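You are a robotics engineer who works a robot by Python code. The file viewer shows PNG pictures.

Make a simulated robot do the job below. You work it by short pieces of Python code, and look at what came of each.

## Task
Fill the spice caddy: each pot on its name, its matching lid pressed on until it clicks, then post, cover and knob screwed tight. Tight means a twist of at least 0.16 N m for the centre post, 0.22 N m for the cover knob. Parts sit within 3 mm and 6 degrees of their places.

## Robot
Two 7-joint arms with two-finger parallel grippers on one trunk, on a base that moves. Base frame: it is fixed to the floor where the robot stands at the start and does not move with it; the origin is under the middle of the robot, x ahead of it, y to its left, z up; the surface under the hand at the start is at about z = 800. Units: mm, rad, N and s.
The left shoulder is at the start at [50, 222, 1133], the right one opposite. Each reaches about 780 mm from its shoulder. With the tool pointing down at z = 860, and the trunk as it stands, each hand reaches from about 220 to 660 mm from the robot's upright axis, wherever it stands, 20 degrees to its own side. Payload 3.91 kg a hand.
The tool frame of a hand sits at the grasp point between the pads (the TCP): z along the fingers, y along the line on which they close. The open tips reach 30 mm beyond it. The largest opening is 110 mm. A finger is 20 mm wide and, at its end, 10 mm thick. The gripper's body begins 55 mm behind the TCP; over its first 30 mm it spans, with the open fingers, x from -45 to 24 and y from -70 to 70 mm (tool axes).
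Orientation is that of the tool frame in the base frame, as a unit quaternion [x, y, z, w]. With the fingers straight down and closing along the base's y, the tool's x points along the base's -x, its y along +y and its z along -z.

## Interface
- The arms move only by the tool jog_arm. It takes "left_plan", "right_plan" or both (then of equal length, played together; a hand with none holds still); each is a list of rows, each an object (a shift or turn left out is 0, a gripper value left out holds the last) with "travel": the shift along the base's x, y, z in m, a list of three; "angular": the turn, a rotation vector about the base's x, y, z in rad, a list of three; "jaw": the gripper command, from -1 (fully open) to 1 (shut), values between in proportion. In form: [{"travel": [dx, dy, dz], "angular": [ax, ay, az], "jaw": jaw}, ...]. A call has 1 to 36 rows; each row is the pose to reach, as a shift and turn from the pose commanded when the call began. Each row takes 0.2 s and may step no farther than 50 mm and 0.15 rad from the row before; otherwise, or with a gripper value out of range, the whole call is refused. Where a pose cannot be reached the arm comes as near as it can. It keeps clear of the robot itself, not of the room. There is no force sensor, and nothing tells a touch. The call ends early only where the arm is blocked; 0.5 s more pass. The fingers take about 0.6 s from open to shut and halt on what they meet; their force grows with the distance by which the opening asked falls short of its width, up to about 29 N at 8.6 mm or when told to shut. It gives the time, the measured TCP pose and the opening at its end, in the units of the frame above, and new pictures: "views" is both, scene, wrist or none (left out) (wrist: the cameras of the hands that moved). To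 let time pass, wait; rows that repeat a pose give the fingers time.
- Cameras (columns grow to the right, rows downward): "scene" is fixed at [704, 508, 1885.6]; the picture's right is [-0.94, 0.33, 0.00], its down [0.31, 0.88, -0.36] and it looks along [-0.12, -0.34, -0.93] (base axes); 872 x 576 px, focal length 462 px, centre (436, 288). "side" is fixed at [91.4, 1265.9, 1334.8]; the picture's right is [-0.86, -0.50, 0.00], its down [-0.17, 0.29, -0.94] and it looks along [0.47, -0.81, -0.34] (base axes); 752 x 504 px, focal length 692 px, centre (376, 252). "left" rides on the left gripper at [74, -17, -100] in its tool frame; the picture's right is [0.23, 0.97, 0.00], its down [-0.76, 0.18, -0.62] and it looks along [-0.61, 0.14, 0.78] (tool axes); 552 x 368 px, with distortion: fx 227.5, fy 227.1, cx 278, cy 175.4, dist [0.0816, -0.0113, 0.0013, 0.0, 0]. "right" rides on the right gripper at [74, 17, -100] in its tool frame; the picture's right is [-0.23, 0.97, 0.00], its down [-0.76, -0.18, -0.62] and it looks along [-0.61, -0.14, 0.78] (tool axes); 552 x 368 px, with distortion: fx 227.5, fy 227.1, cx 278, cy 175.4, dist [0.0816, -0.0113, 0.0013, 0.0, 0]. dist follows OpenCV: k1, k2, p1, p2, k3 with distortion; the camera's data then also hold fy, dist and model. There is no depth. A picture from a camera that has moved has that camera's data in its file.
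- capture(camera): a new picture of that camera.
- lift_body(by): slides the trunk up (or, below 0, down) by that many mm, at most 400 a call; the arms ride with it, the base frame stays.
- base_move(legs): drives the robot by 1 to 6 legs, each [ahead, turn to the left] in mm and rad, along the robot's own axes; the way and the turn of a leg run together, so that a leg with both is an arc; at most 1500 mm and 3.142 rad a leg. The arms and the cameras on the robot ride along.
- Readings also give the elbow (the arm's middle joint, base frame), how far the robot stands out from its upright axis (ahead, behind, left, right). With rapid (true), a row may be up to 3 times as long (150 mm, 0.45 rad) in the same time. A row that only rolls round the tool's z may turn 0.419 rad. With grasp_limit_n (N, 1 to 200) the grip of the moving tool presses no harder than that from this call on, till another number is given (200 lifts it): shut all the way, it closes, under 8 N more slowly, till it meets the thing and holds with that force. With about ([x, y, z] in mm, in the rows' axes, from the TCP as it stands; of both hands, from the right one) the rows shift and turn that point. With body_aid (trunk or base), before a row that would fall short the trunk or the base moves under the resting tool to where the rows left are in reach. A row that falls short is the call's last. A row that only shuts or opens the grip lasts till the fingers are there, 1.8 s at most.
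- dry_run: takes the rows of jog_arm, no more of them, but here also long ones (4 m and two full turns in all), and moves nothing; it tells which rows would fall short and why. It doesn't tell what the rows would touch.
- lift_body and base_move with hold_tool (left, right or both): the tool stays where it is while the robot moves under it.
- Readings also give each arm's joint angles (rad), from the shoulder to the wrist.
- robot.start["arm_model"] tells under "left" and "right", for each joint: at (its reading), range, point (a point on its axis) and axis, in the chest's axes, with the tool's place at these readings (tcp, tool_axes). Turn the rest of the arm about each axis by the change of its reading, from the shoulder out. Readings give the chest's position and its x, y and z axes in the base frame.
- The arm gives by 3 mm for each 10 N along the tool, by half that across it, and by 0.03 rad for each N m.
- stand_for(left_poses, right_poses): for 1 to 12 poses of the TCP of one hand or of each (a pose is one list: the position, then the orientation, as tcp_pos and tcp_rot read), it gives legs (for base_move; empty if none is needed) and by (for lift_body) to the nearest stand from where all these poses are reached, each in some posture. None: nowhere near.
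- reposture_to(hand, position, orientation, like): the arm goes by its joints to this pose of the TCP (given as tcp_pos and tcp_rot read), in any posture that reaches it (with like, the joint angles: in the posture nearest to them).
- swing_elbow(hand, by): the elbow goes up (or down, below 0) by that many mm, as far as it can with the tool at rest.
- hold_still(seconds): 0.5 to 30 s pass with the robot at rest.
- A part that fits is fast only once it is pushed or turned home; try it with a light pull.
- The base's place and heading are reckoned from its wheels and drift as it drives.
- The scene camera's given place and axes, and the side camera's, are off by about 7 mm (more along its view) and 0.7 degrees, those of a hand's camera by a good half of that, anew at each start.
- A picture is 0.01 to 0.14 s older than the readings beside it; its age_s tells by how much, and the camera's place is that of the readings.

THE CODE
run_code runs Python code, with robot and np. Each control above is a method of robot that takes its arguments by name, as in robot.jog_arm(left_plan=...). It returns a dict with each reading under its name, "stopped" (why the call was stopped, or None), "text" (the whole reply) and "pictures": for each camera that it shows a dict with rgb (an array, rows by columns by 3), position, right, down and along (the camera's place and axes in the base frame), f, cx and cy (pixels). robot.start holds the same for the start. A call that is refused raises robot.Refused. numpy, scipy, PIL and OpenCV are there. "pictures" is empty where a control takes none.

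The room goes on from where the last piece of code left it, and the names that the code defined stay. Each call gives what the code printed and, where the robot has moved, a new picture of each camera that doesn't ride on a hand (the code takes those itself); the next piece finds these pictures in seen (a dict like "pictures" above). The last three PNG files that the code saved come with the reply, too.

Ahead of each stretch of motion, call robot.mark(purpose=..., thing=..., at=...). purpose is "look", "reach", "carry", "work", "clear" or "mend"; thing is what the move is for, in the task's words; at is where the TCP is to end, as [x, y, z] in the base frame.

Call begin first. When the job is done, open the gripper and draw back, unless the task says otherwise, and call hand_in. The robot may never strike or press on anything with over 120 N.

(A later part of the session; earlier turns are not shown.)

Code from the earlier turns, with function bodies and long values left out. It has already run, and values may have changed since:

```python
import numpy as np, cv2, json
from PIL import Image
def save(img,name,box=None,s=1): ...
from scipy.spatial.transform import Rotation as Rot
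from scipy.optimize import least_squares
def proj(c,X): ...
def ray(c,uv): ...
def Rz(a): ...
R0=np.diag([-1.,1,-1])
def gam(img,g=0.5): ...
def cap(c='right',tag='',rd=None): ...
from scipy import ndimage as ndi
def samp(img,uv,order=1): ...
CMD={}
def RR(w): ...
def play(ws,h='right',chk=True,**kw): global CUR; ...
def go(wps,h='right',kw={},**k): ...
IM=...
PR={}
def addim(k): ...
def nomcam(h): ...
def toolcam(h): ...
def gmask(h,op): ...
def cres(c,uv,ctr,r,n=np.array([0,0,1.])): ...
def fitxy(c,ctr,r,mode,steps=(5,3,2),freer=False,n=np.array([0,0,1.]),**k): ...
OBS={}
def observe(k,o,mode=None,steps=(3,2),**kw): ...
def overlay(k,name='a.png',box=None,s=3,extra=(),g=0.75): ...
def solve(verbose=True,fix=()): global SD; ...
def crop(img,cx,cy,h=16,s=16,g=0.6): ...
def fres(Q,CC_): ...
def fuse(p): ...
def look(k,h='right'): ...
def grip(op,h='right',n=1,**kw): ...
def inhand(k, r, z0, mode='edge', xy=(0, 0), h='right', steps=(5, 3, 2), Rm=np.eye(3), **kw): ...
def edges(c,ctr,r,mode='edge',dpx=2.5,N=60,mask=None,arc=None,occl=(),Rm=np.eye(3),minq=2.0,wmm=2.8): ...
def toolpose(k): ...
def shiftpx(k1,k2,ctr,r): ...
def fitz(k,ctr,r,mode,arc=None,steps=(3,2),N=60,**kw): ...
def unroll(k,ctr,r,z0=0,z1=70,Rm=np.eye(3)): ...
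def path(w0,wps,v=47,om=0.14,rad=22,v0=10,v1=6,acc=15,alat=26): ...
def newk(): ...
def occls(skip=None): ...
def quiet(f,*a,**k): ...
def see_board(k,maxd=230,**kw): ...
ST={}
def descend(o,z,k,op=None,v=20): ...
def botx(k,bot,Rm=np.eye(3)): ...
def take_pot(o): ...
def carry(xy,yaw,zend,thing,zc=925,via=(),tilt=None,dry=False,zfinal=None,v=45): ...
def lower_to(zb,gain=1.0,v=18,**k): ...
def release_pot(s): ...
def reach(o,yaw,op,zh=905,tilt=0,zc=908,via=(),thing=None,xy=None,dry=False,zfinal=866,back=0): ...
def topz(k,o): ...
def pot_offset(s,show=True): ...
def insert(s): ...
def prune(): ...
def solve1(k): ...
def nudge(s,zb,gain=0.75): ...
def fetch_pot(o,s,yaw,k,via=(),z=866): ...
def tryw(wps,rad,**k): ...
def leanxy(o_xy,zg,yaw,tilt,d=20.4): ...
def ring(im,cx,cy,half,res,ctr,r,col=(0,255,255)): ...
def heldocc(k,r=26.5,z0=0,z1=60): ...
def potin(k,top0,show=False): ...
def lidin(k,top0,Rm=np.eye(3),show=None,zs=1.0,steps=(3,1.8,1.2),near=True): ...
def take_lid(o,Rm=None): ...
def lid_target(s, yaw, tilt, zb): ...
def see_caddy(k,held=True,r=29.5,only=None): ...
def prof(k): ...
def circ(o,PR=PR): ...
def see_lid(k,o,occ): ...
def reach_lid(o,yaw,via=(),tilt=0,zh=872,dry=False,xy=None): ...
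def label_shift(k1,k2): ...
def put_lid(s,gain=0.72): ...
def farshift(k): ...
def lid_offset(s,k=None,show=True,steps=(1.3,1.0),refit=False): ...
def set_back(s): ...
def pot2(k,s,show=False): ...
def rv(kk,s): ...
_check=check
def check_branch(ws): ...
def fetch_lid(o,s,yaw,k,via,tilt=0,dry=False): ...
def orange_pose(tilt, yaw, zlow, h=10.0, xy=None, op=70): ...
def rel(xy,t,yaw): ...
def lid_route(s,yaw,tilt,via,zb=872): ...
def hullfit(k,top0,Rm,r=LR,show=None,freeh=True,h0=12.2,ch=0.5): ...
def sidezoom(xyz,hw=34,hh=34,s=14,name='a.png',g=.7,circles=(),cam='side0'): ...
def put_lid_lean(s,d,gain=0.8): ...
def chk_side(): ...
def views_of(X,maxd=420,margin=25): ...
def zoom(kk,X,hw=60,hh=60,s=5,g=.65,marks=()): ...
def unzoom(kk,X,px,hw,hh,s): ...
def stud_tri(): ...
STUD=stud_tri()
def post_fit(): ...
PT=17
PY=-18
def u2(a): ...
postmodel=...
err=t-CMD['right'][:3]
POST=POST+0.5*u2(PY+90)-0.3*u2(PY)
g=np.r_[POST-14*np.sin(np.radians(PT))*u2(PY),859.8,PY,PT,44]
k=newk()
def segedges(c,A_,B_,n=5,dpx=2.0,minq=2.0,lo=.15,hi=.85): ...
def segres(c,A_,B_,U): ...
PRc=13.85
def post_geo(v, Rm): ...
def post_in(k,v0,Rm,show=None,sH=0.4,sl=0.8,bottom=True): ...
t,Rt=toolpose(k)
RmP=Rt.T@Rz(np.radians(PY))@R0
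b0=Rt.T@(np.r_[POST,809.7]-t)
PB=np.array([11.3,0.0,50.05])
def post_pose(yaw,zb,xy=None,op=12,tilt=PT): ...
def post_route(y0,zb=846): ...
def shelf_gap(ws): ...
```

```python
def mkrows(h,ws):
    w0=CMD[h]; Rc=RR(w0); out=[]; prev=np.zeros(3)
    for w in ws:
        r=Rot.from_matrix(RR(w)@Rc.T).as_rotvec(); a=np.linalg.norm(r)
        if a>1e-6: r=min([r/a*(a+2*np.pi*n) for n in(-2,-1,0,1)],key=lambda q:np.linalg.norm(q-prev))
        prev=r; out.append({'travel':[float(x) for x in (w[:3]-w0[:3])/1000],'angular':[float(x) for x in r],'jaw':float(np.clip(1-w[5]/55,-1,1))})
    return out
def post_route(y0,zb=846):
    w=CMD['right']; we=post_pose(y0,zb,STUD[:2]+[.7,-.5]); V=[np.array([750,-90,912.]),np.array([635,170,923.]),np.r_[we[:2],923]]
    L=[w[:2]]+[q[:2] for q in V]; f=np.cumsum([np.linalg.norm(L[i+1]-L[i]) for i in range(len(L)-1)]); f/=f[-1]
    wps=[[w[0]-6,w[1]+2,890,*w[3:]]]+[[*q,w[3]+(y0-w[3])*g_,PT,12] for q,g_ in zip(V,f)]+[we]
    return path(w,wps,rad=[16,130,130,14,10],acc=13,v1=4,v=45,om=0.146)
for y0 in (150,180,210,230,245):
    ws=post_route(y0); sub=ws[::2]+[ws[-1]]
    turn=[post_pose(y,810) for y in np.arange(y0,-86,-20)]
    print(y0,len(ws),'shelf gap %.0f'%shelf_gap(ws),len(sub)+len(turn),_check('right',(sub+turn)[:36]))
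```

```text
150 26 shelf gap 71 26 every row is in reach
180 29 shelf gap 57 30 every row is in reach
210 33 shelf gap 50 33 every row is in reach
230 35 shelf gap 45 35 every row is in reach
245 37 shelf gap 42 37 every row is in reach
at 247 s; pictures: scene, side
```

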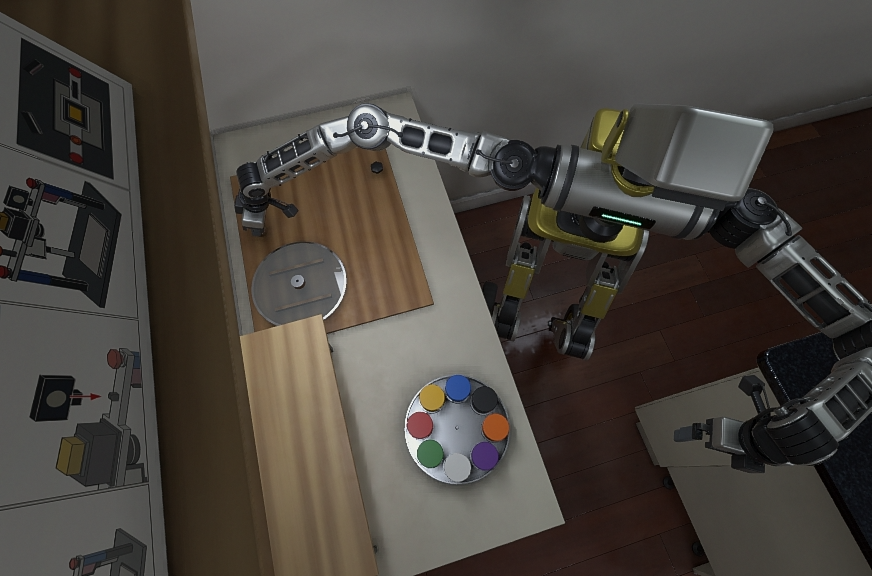

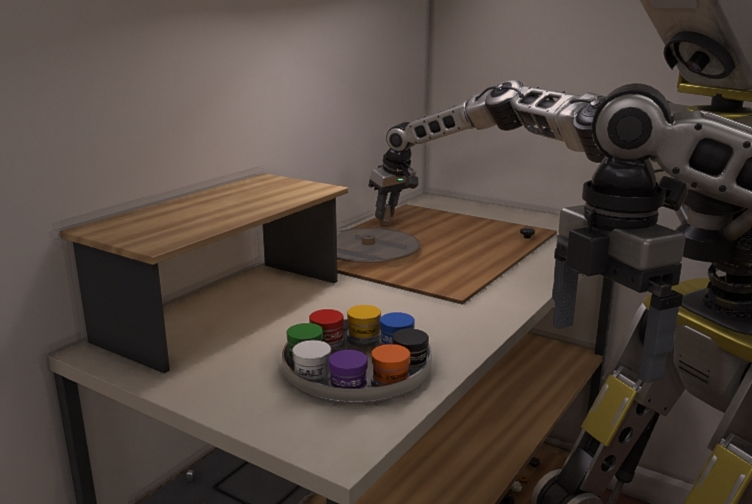

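```python
ws=post_route(225); print(len(ws))
robot.mark(purpose='carry',thing='centre post',at=[float(x) for x in post_pose(225,812)[:3]])
play(ws); k=newk(); look(k); see_caddy(k,held=False)
vP2=post_in(k,np.r_[PB,0,0,0,52.0],RmP,'a.png',sl=0.5); overlay(k,'b.png',(60,0,500,250),3,extra=[(STUD,3.3)])
t,Rt=toolpose(k); print('bottom',t+Rt@PB,t+Rt@vP2[:3],'stud',STUD,'lean mrad',1000*(Rt@RmP[:,2])[:2])
```

```text
34
right t 254.1 cmd [611. 447. 897. 225.  17.  12.] meas [609.8 446.6 897.2] err [-1.2 -0.4  0.2] rot err mrad [ 4.48 -1.56  2.32] open 26.9
   q [1.396, 0.429, -1.407, 0.934, 1.578, -1.775, -2.443] elbow [598.1, 200.7, 1088.2] chest [144.5, 117.0, 1133.0] stopped None
r137 tcp [609.87 446.85 896.61] dt [ 0.13  0.5  -1.19] rot err mrad [ 3.79 -1.68  2.9 ]
r137 on_turmeric d [ 0.28 -1.08] r 28.35 sd 0.16 n 39/40 
r137 on_chilli d [ 0.74 -0.58] r 28.35 sd 0.23 n 32/33 
r137 on_cardamom d [ 0.48 -0.73] r 28.36 sd 0.29 n 23/24 
r137 on_salt d [ 0.32 -0.02] r 28.39 sd 0.26 n 26/28 
r137 on_cloves d [-0.27 -0.13] r 28.28 sd 0.25 n 40/40 
r137 on_paprika d [-0.43 -1.09] r 28.36 sd 0.11 n 24/24 
r137 on_pepper d [-0.19 -0.7 ] r 28.35 sd 0.28 n 16/16 
pose corr [-0.59 -0.13  0.51 -0.   -0.01  0.02]
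r137 post in hand [11.23 -0.01 50.7  -0.05 -0.45 -0.85 52.19] sd 0.28 n 63 ahead 4.13 down 51.76
bottom [606.65 444.64 844.99] [606.47 444.46 844.39] stud [607.87 445.79 819.18] lean mrad [1.16 5.7 ]
at 254 s; pictures: scene, side, a.png, b.png
```

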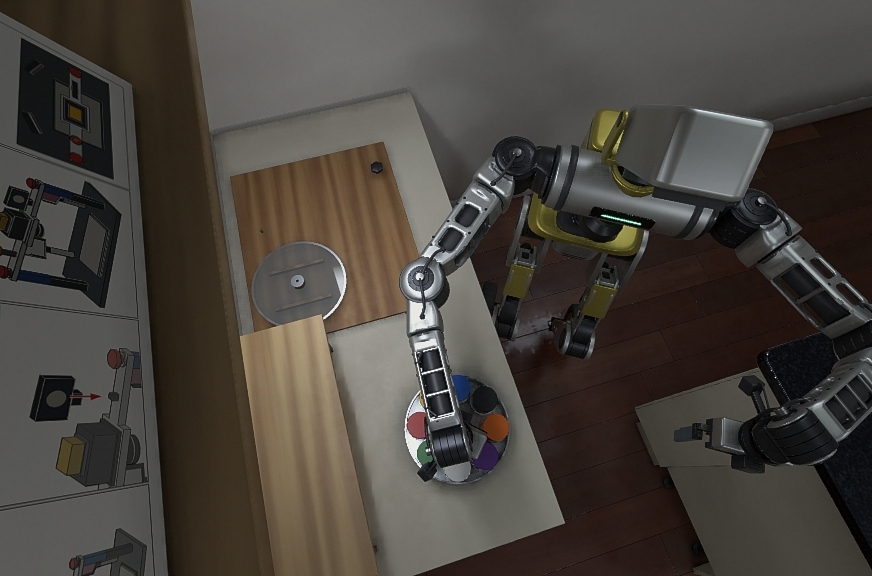

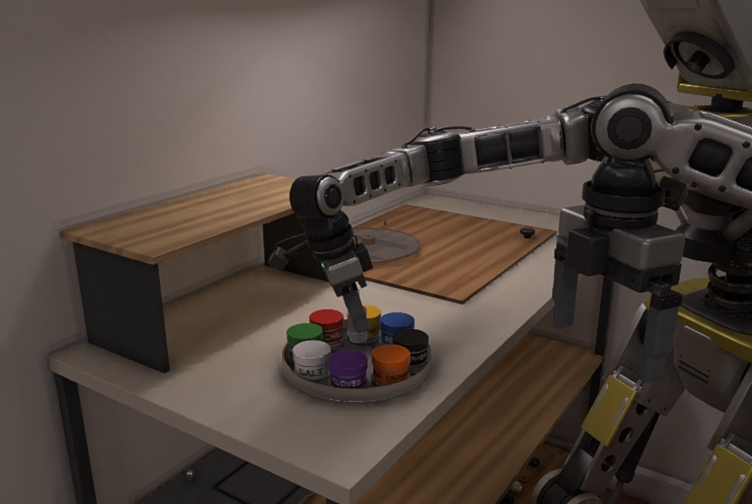

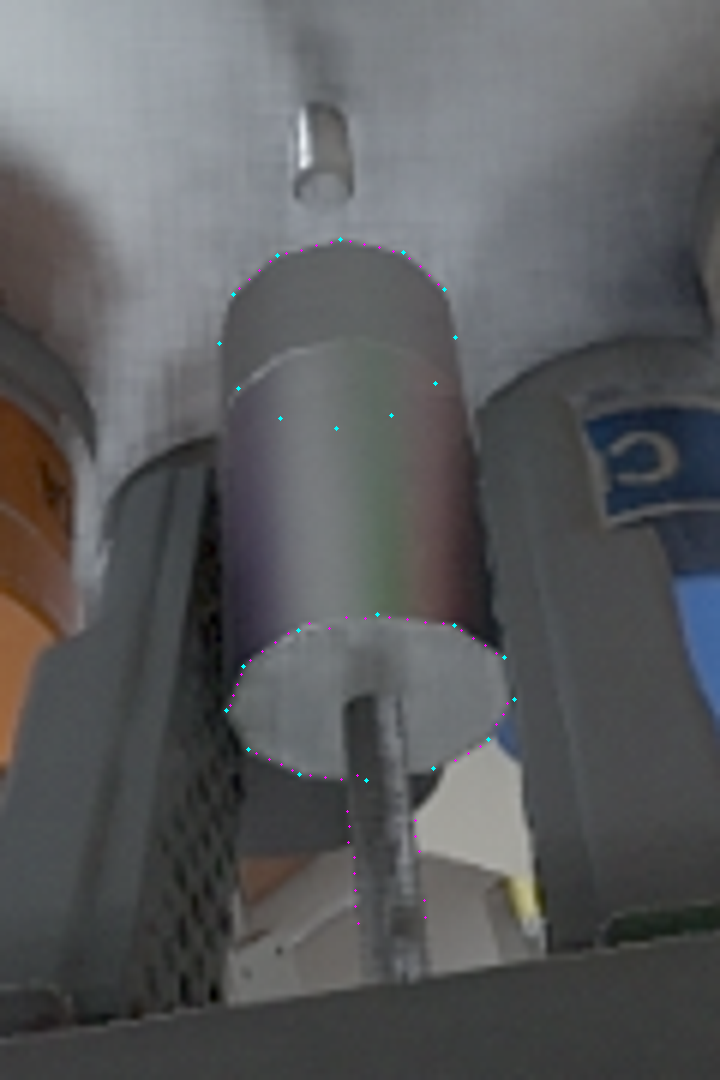

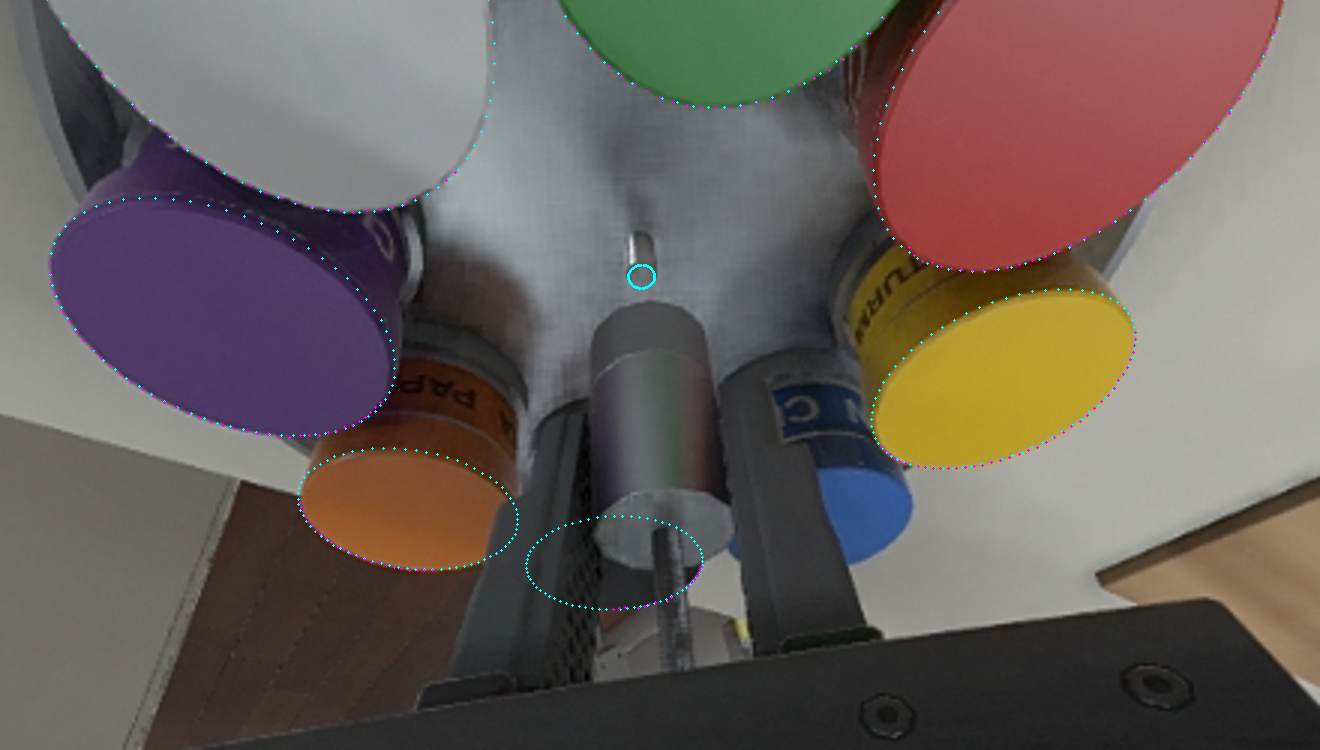

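```python
PB=np.array([11.27,0.0,50.35])
def post_state(show=False,k=None):
    if k is None: k=newk(); look(k); quiet(see_caddy,k,held=False)
    t,Rt=toolpose(k); v=post_in(k,np.r_[PB,0,0,0,52.1],RmP,'a.png' if show else None,sl=0.5); B=t+Rt@PB
    n=[o for (kk,o) in OBS if kk==k]; yawm=np.degrees(np.arctan2(-Rt[1,0],-Rt[0,0]))
    print('bottom',B,'d',STUD[:2]-B[:2],'lean mrad',1000*(Rt@RmP[:,2])[:2],'lids used',len(n),'pose corr',PR.get('pose_'+k,None) if 'pose_'+k in PR else ''); ST.update(k=k,B=B,d=STUD[:2]-B[:2]); return k
post_state(k=k); lower_to(821.8,gain=0.7); k=post_state(show=True); overlay(k,'b.png',(60,0,500,250),3);
```

```text
r137 post in hand [11.19 -0.03 50.8  -0.03 -0.52 -0.72 52.26] sd 0.27 n 63 ahead 4.21 down 51.85
bottom [606.57 444.55 844.71] d [1.3  1.24] lean mrad [1.16 5.7 ] lids used 7 pose corr 
right t 254.8 cmd [611.91 447.87 874.09 225.    17.    12.  ] meas [610.9 447.5 874.1] err [-1.01 -0.37  0.01] rot err mrad [3.45 0.15 0.38] open 26.9
   q [1.36, 0.412, -1.412, 0.894, 1.557, -1.738, -2.471] elbow [595.5, 203.7, 1080.4] chest [144.5, 117.1, 1133.0] stopped None
r138 tcp [610.63 447.07 873.53] dt [-0.54 -0.85 -1.15] rot err mrad [ 3.59 -1.31  2.2 ]
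r138 post in hand [11.01 -0.13 51.44 -0.14 -0.28 -1.6  52.39] sd 0.34 n 66 ahead 4.56 down 52.40
bottom [608.24 445.63 822.24] d [-0.37  0.17] lean mrad [0.52 5.48] lids used 6 pose corr
at 255 s; pictures: scene, side, a.png, b.png
```

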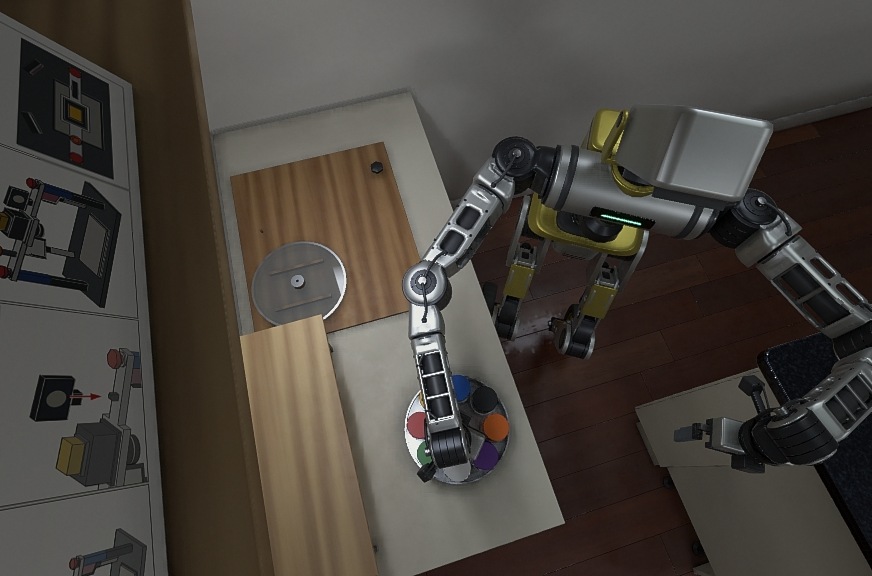

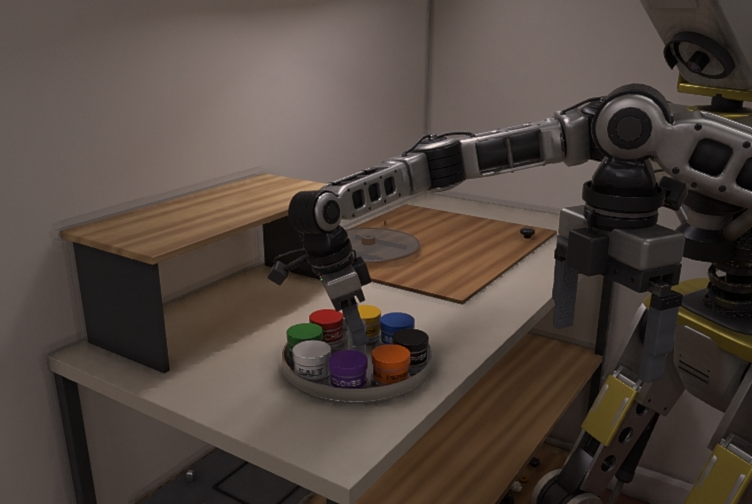

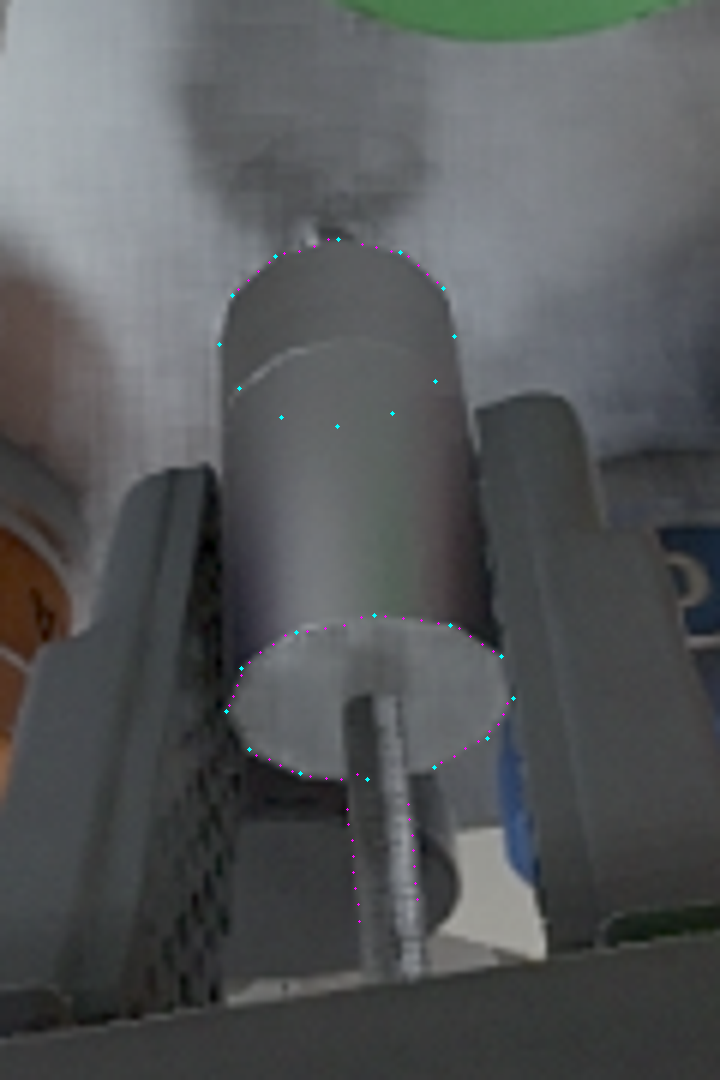

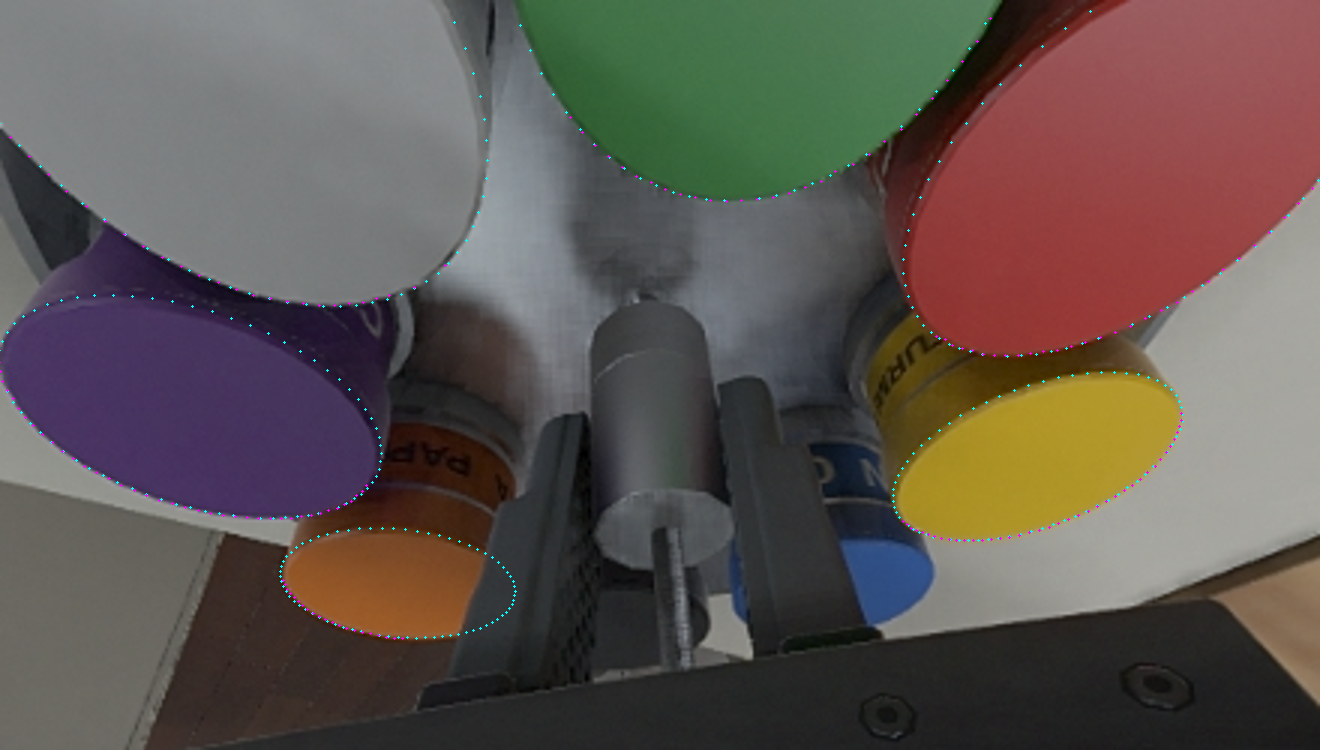

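```python
robot.mark(purpose='work',thing='centre post',at=[float(x) for x in post_pose(225,812)[:3]])
w=CMD['right'].copy(); w[:2]+=0.4*ST['d']; z0=w[2]
play([np.r_[w[:2],z0-e,w[3:]] for e in (2,4.5,7,9.5)]); k=post_state(show=True)
```

```text
right t 256.0 cmd [611.76 447.93 864.59 225.    17.    12.  ] meas [611.4 448.5 865.4] err [-0.36  0.57  0.81] rot err mrad [3.45 0.15 0.38] open 26.9
   q [1.346, 0.407, -1.414, 0.881, 1.55, -1.723, -2.478] elbow [596.9, 204.2, 1075.7] chest [144.5, 117.1, 1133.0] stopped None
r139 tcp [611.51 448.15 865.16] dt [ 0.21 -0.71 -0.47] rot err mrad [ 3.66 -1.57 -0.69]
r139 post in hand [11.07 -0.27 51.42  0.01 -0.43 -1.17 52.55] sd 0.36 n 64 ahead 4.50 down 52.41
bottom [608.09 445.49 813.31] d [-0.22  0.3 ] lean mrad [0.79 5.79] lids used 6 pose corr
at 256 s; pictures: scene, side, a.png
```

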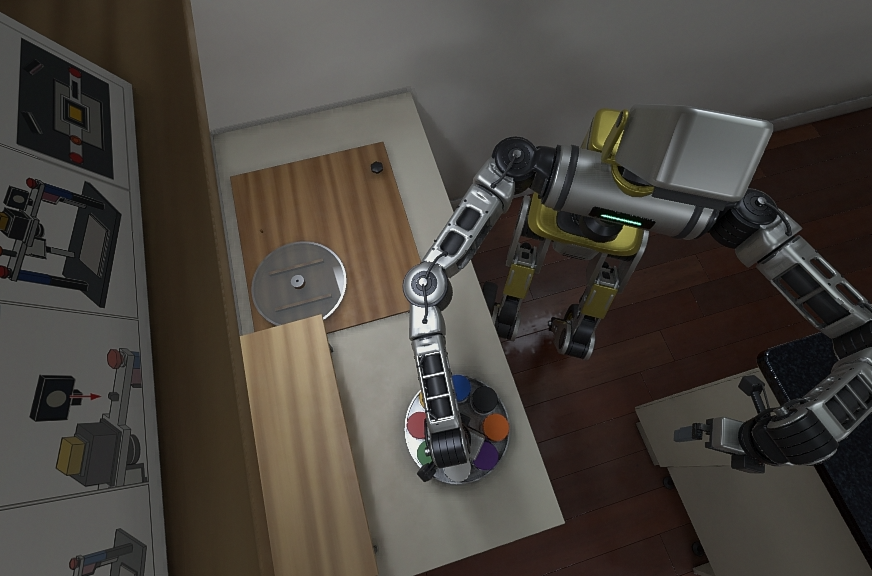

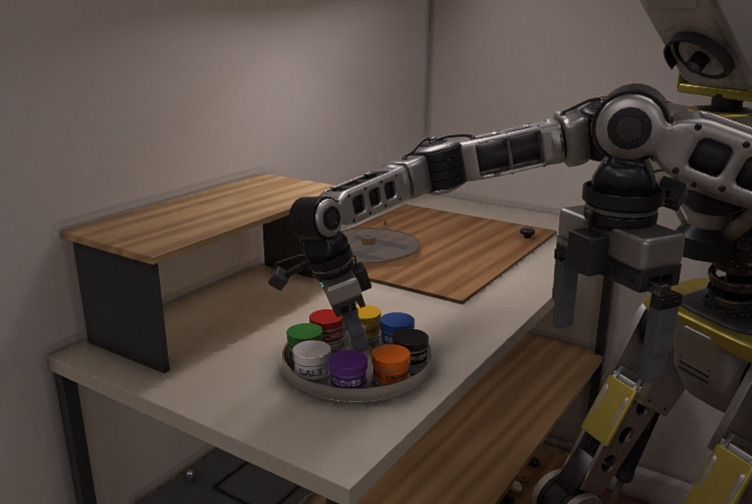

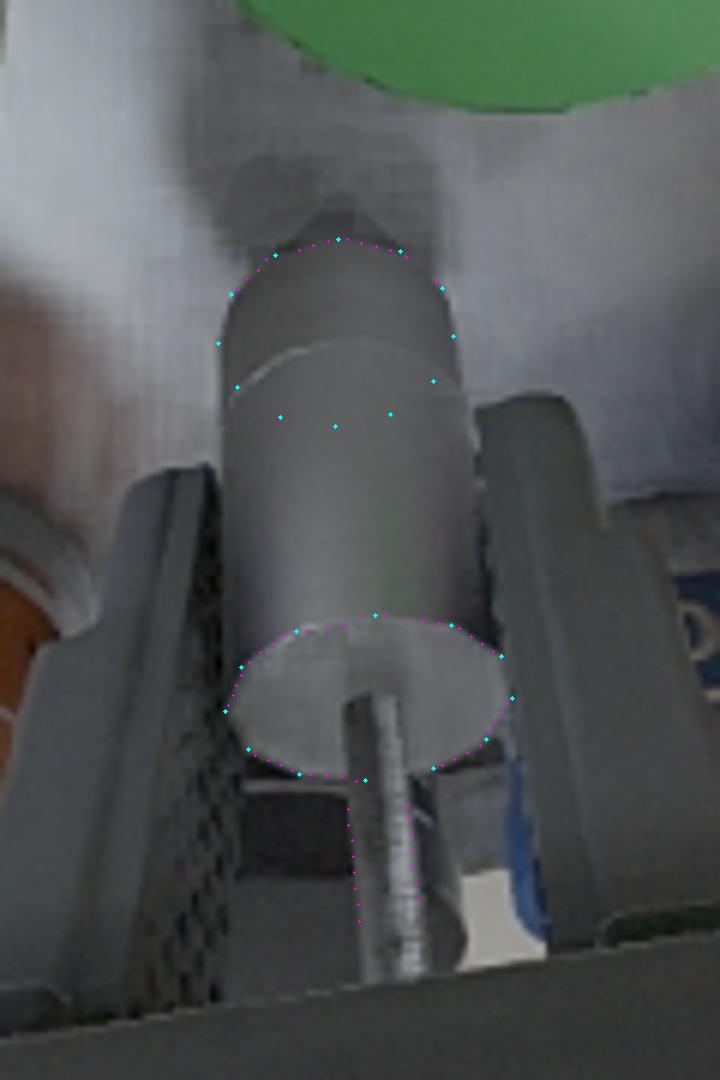

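```python
w=CMD['right'].copy(); z0=w[2]
play([np.r_[w[:2],z0-e,w[3:]] for e in (2,4,6)]); k=post_state(show=True)
```

```text
right t 256.9 cmd [611.76 447.93 858.59 225.    17.    12.  ] meas [609.8 448.2 861.5] err [-1.96  0.27  2.91] rot err mrad [-1.23  0.35 -1.01] open 26.9
   q [1.342, 0.394, -1.414, 0.859, 1.546, -1.723, -2.491] elbow [591.4, 208.6, 1073.7] chest [144.6, 115.2, 1134.0] stopped None
r140 tcp [609.81 448.04 862.15] dt [ 0.01 -0.31  1.29] rot err mrad [-1.   -0.45  2.42]
r140 post in hand [10.95  0.07 51.59 -0.32 -0.85 -0.27 52.82] sd 0.38 n 66 ahead 4.66 down 52.53
bottom [607.87 445.61 810.49] d [-0.    0.18] lean mrad [0.13 1.24] lids used 6 pose corr
at 257 s; pictures: scene, side, a.png
```

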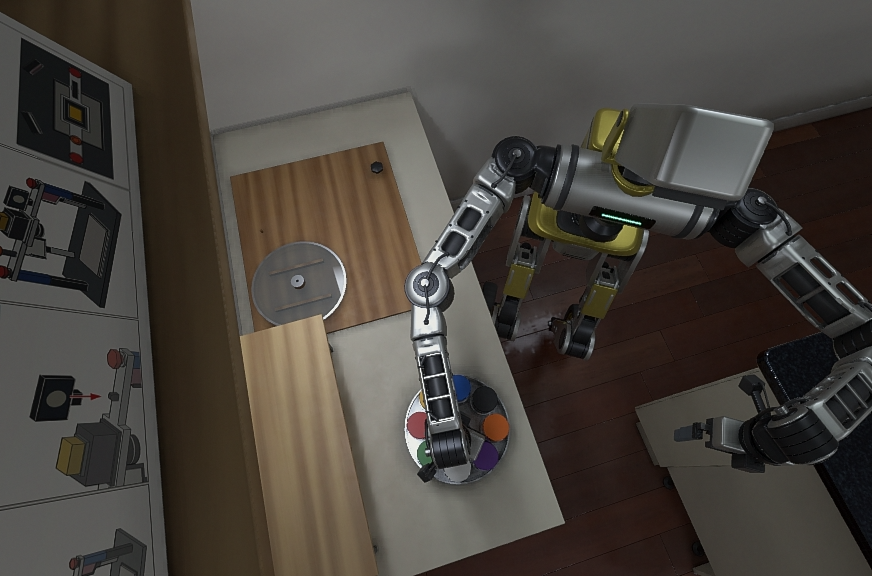

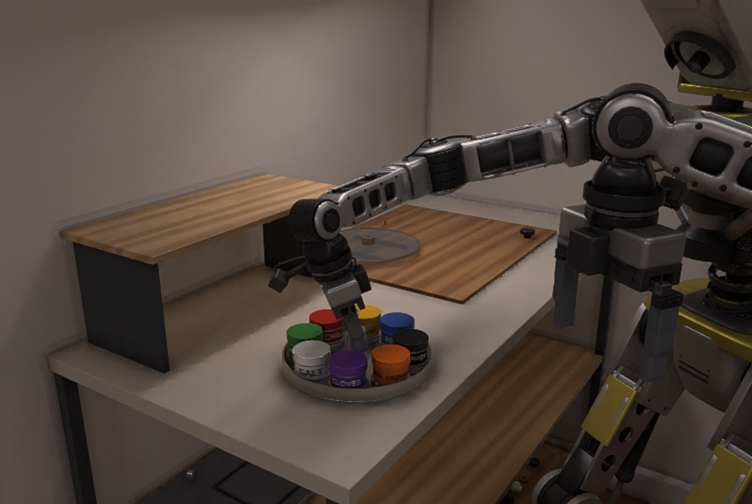

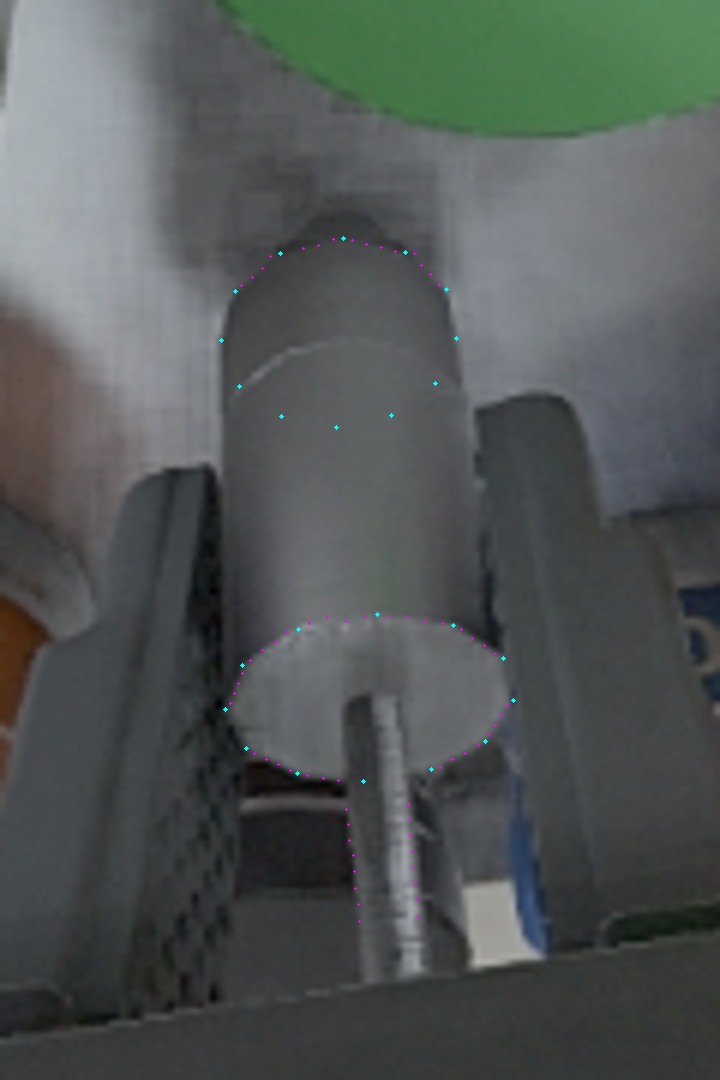

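```python
def cmd_bottom(): w=CMD['right']; return w[:3]+RR(w)@PB
def ramp(total,vmax,v0=3.0,acc=2.8):
    # cumulative steps that speed up and slow down
    n=1
    while True:
        st=np.minimum(vmax,np.minimum(v0+acc*np.arange(n),v0+acc*np.arange(n)[::-1]))
        if st.sum()>=abs(total): return np.cumsum(st)/st.sum()
        n+=1
def turn_post(dy,dz,xy=None,vmax=8.4,**kw):
    w=CMD['right']; b=cmd_bottom(); xy=STUD[:2]+[.8,-.4] if xy is None else xy
    ws=[post_pose(w[3]-dy*f,b[2]-dz*f,b[:2]+(xy-b[:2])*min(1,2*f),op=w[5],tilt=w[4]) for f in ramp(dy,vmax)]
    robot.mark(purpose='work',thing='centre post',at=[float(x) for x in ws[-1][:3]]); return play(ws,**kw)
def caddy_turn(ref=None):
    # turn and shift of the caddy from the side and scene pictures against a reference pair
    out={}
    for cam in('side','scene'):
        out[cam]=cap(cam)
    return out
REF0=caddy_turn(); print(cmd_bottom())
turn_post(180,0.8); k=post_state(show=True); overlay(k,'b.png',(60,0,500,250),3);
```

```text
[608.97 445.15 807.14]
right t 262.0 cmd [605.88 442.6  857.79  45.    17.    12.  ] meas [606.  443.2 861.5] err [0.12 0.6  3.71] rot err mrad [ 1.4  -3.06  5.87] open 26.9
   q [1.21, 0.696, -1.351, 1.613, 1.031, -1.422, 1.089] elbow [631.7, 120.1, 1051.3] chest [145.2, 115.9, 1131.8] stopped None
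r141 tcp [605.66 442.31 861.61] dt [-0.68 -1.77  0.23] rot err mrad [ 0.58 -1.47  7.78]
r141 post in hand [11.94  0.22 49.37 -0.23 -0.2   0.51 51.94] sd 0.34 n 63 ahead 3.06 down 50.70
bottom [607.99 445.28 810.02] d [-0.13  0.51] lean mrad [ 1.51 -3.83] lids used 6 pose corr
at 262 s; pictures: scene, side, a.png, b.png
```

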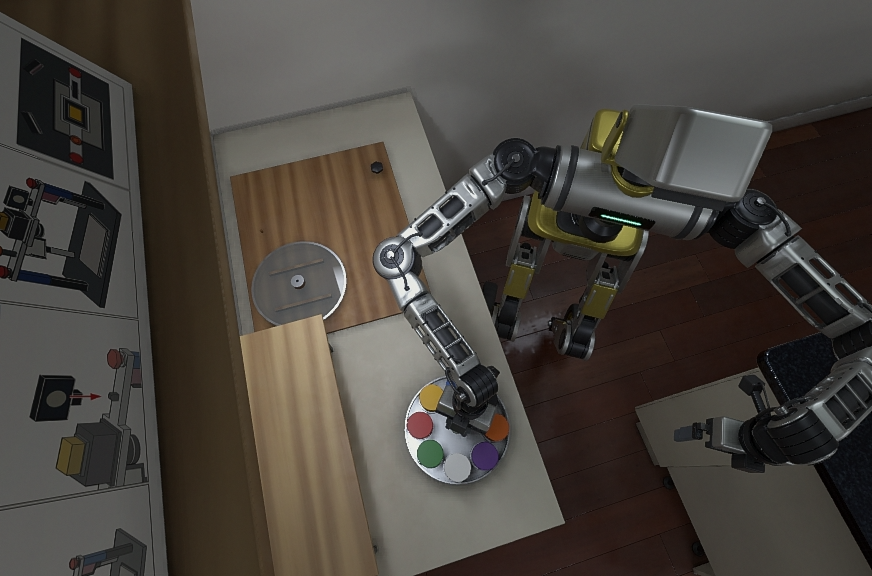

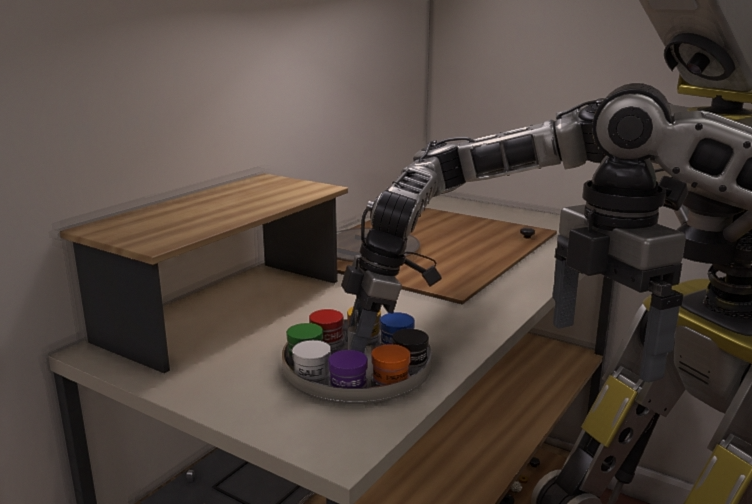

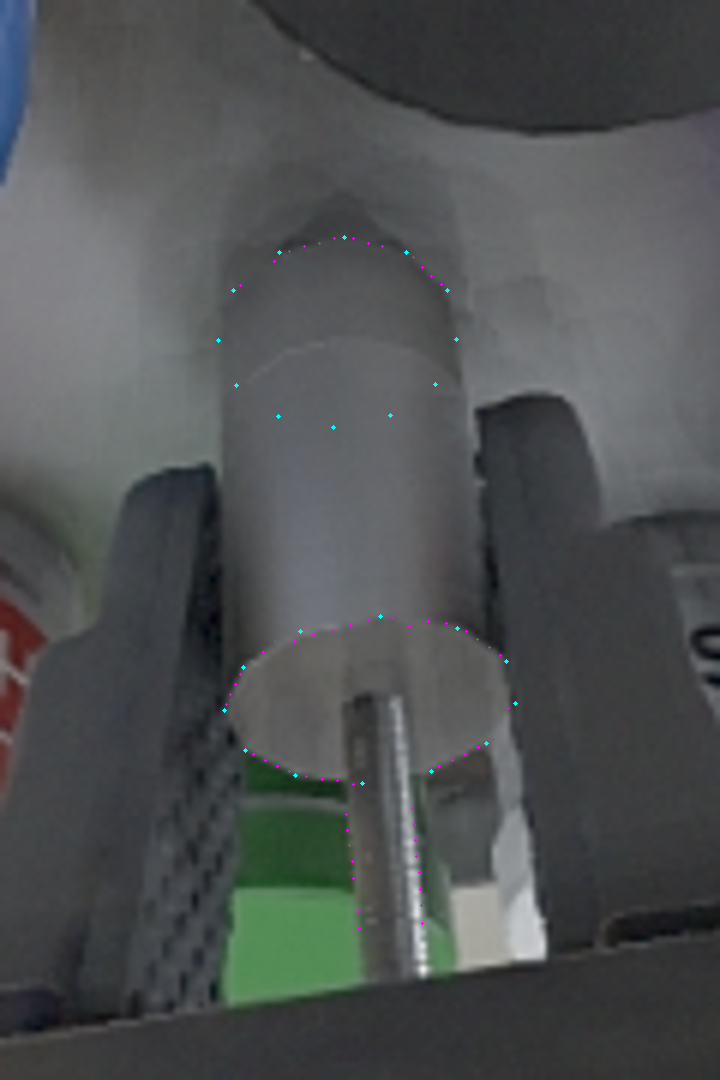

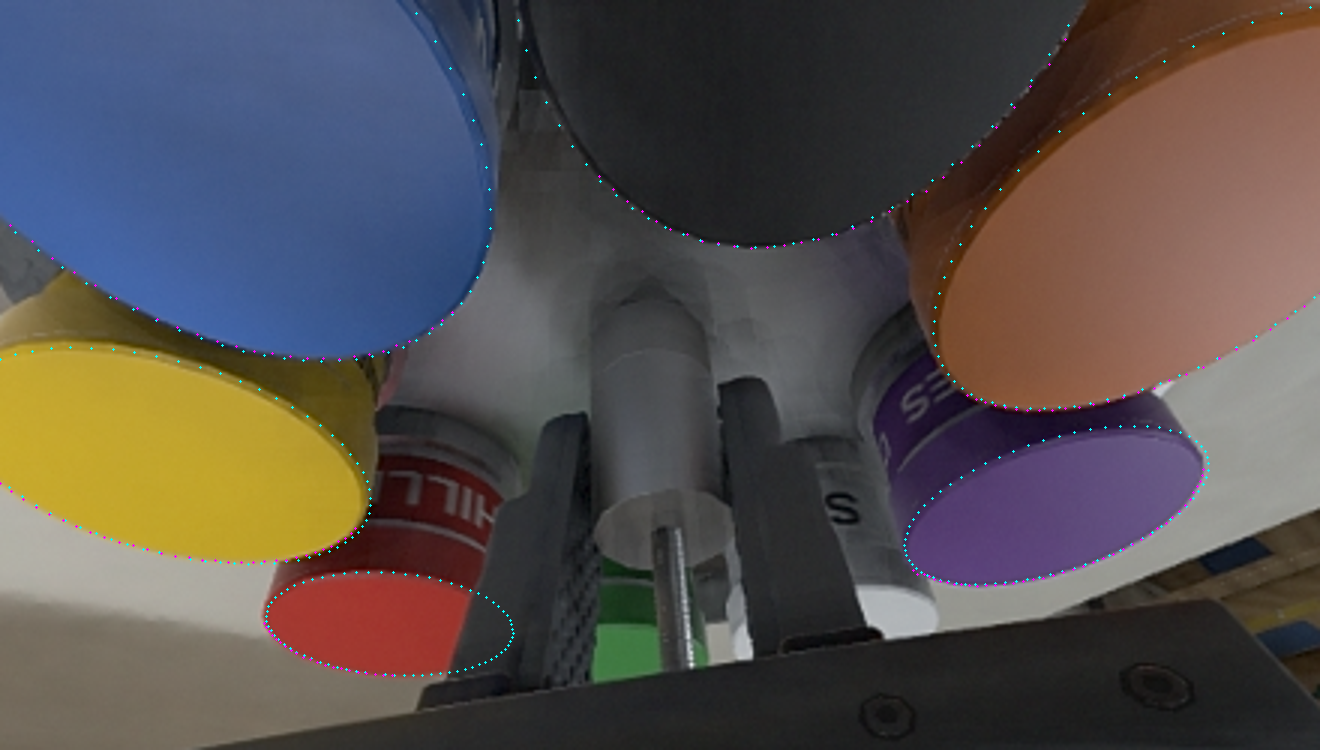

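```python
def side_shift(ref,cur,boxes):
    g=lambda p,b:cv2.cvtColor(p['rgb'],cv2.COLOR_RGB2GRAY).astype(np.float32)[b[1]:b[3],b[0]:b[2]]
    out={}
    for nm,b in boxes.items():
        m=cv2.matchTemplate(g(cur,(b[0]-30,b[1]-8,b[2]+30,b[3]+8)),g(ref,b),cv2.TM_CCOEFF_NORMED); iy,ix=np.unravel_index(m.argmax(),m.shape); W=np.float32([[1,0,ix],[0,1,iy]])
        try: cc,W=cv2.findTransformECC(g(ref,b),g(cur,(b[0]-30,b[1]-8,b[2]+30,b[3]+8)),W,cv2.MOTION_TRANSLATION,(3,100,1e-5),None,1)
        except cv2.error: cc=0
        out[nm]=(np.round(W[:,2]-[30,8],2),round(cc,3))
    return out
BX=dict(salt=(292,358,330,380),cloves=(331,364,368,386),paprika=(372,362,410,382),rim=(290,388,425,404))
print(side_shift(REF0['side'],cap('side'),BX))
def stud_marks(z0): 
    a=np.linspace(0,6.28,24); return [np.c_[STUD[0]+3.9*np.cos(a),STUD[1]+3.9*np.sin(a),np.full(24,z)] for z in (z0,818.7)]
save(np.vstack([np.hstack([zoom(q,[607.9,445.7,812],15,15,12,marks=stud_marks(z0)) for q in ('r93','r111','r137','r102')]) for z0 in (805.5,807.5)]),'a.png')
save(np.hstack([zoom(q,[607.9,445.7,812],30,35,8,g=.8) for q in ('r139','r140','r141')]),'b.png')
```

```text
{'salt': (array([-0.01,  0.01]), 0.994), 'cloves': (array([ 0.07, -0.02]), 0.951), 'paprika': (array([-0.06,  0.02]), 0.987), 'rim': (array([0.2 , 0.03]), 0.938)}
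at 262 s; pictures: a.png, b.png
```

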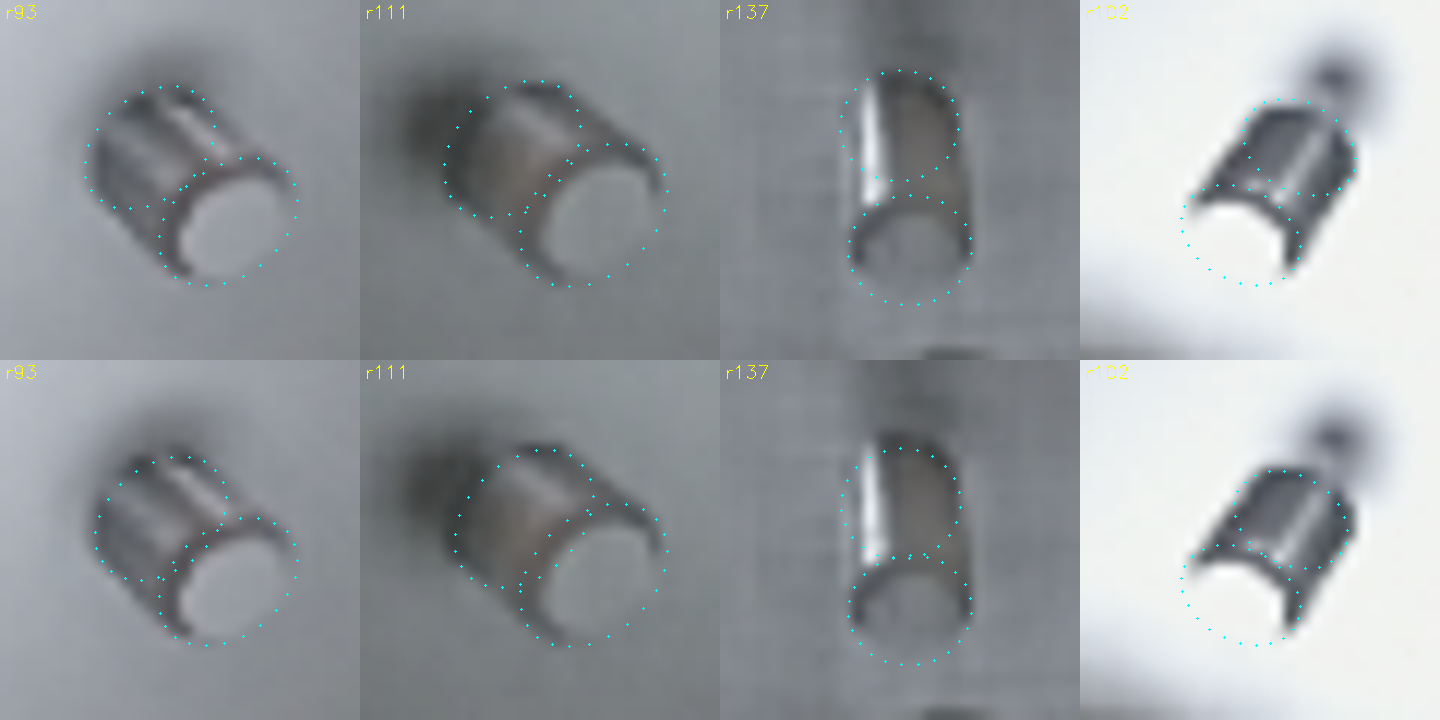

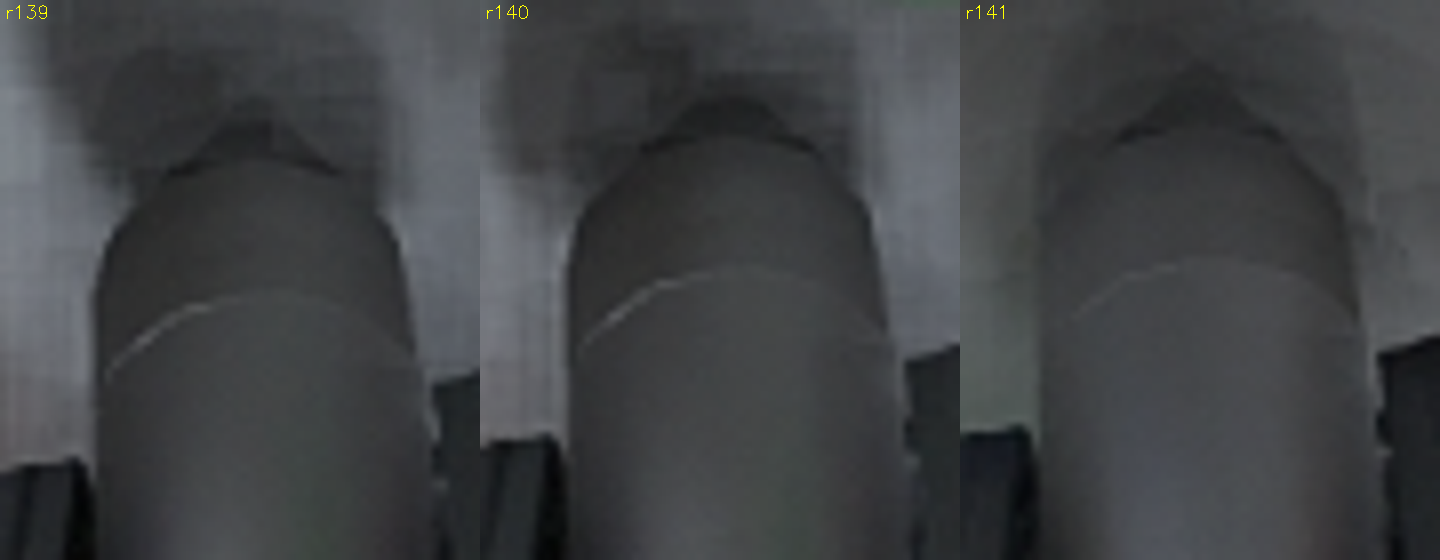

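```python
turn_post(105,0.5); k=post_state(show=True); print(side_shift(REF0['side'],cap('side'),BX))
```

```text
right t 265.2 cmd [606.69 448.81 857.29 -60.    17.    12.  ] meas [606.4 450.3 861.7] err [-0.29  1.49  4.41] rot err mrad [-4.05 -2.39  0.38] open 26.9
   q [1.183, 0.339, -1.148, 1.082, 0.972, -1.902, 2.641] elbow [574.2, 209.4, 1028.9] chest [144.3, 115.5, 1132.5] stopped None
r142 tcp [606.18 450.21 861.24] dt [-0.44 -0.18 -0.92] rot err mrad [-3.3  -2.76  1.66]
r142 post in hand [10.42 -0.01 53.66 -0.26 -0.48 -0.54 53.55] sd 0.30 n 59 ahead 5.78 down 54.36
bottom [607.63 445.6  809.5 ] d [0.24 0.19] lean mrad [-1.53 -4.14] lids used 4 pose corr 
{'salt': (array([-0.05, -0.02]), 0.998), 'cloves': (array([-0.12,  0.05]), 0.977), 'paprika': (array([0.28, 0.09]), 0.975), 'rim': (array([ 0.23, -0.04]), 0.86)}
at 265 s; pictures: scene, side, a.png
```

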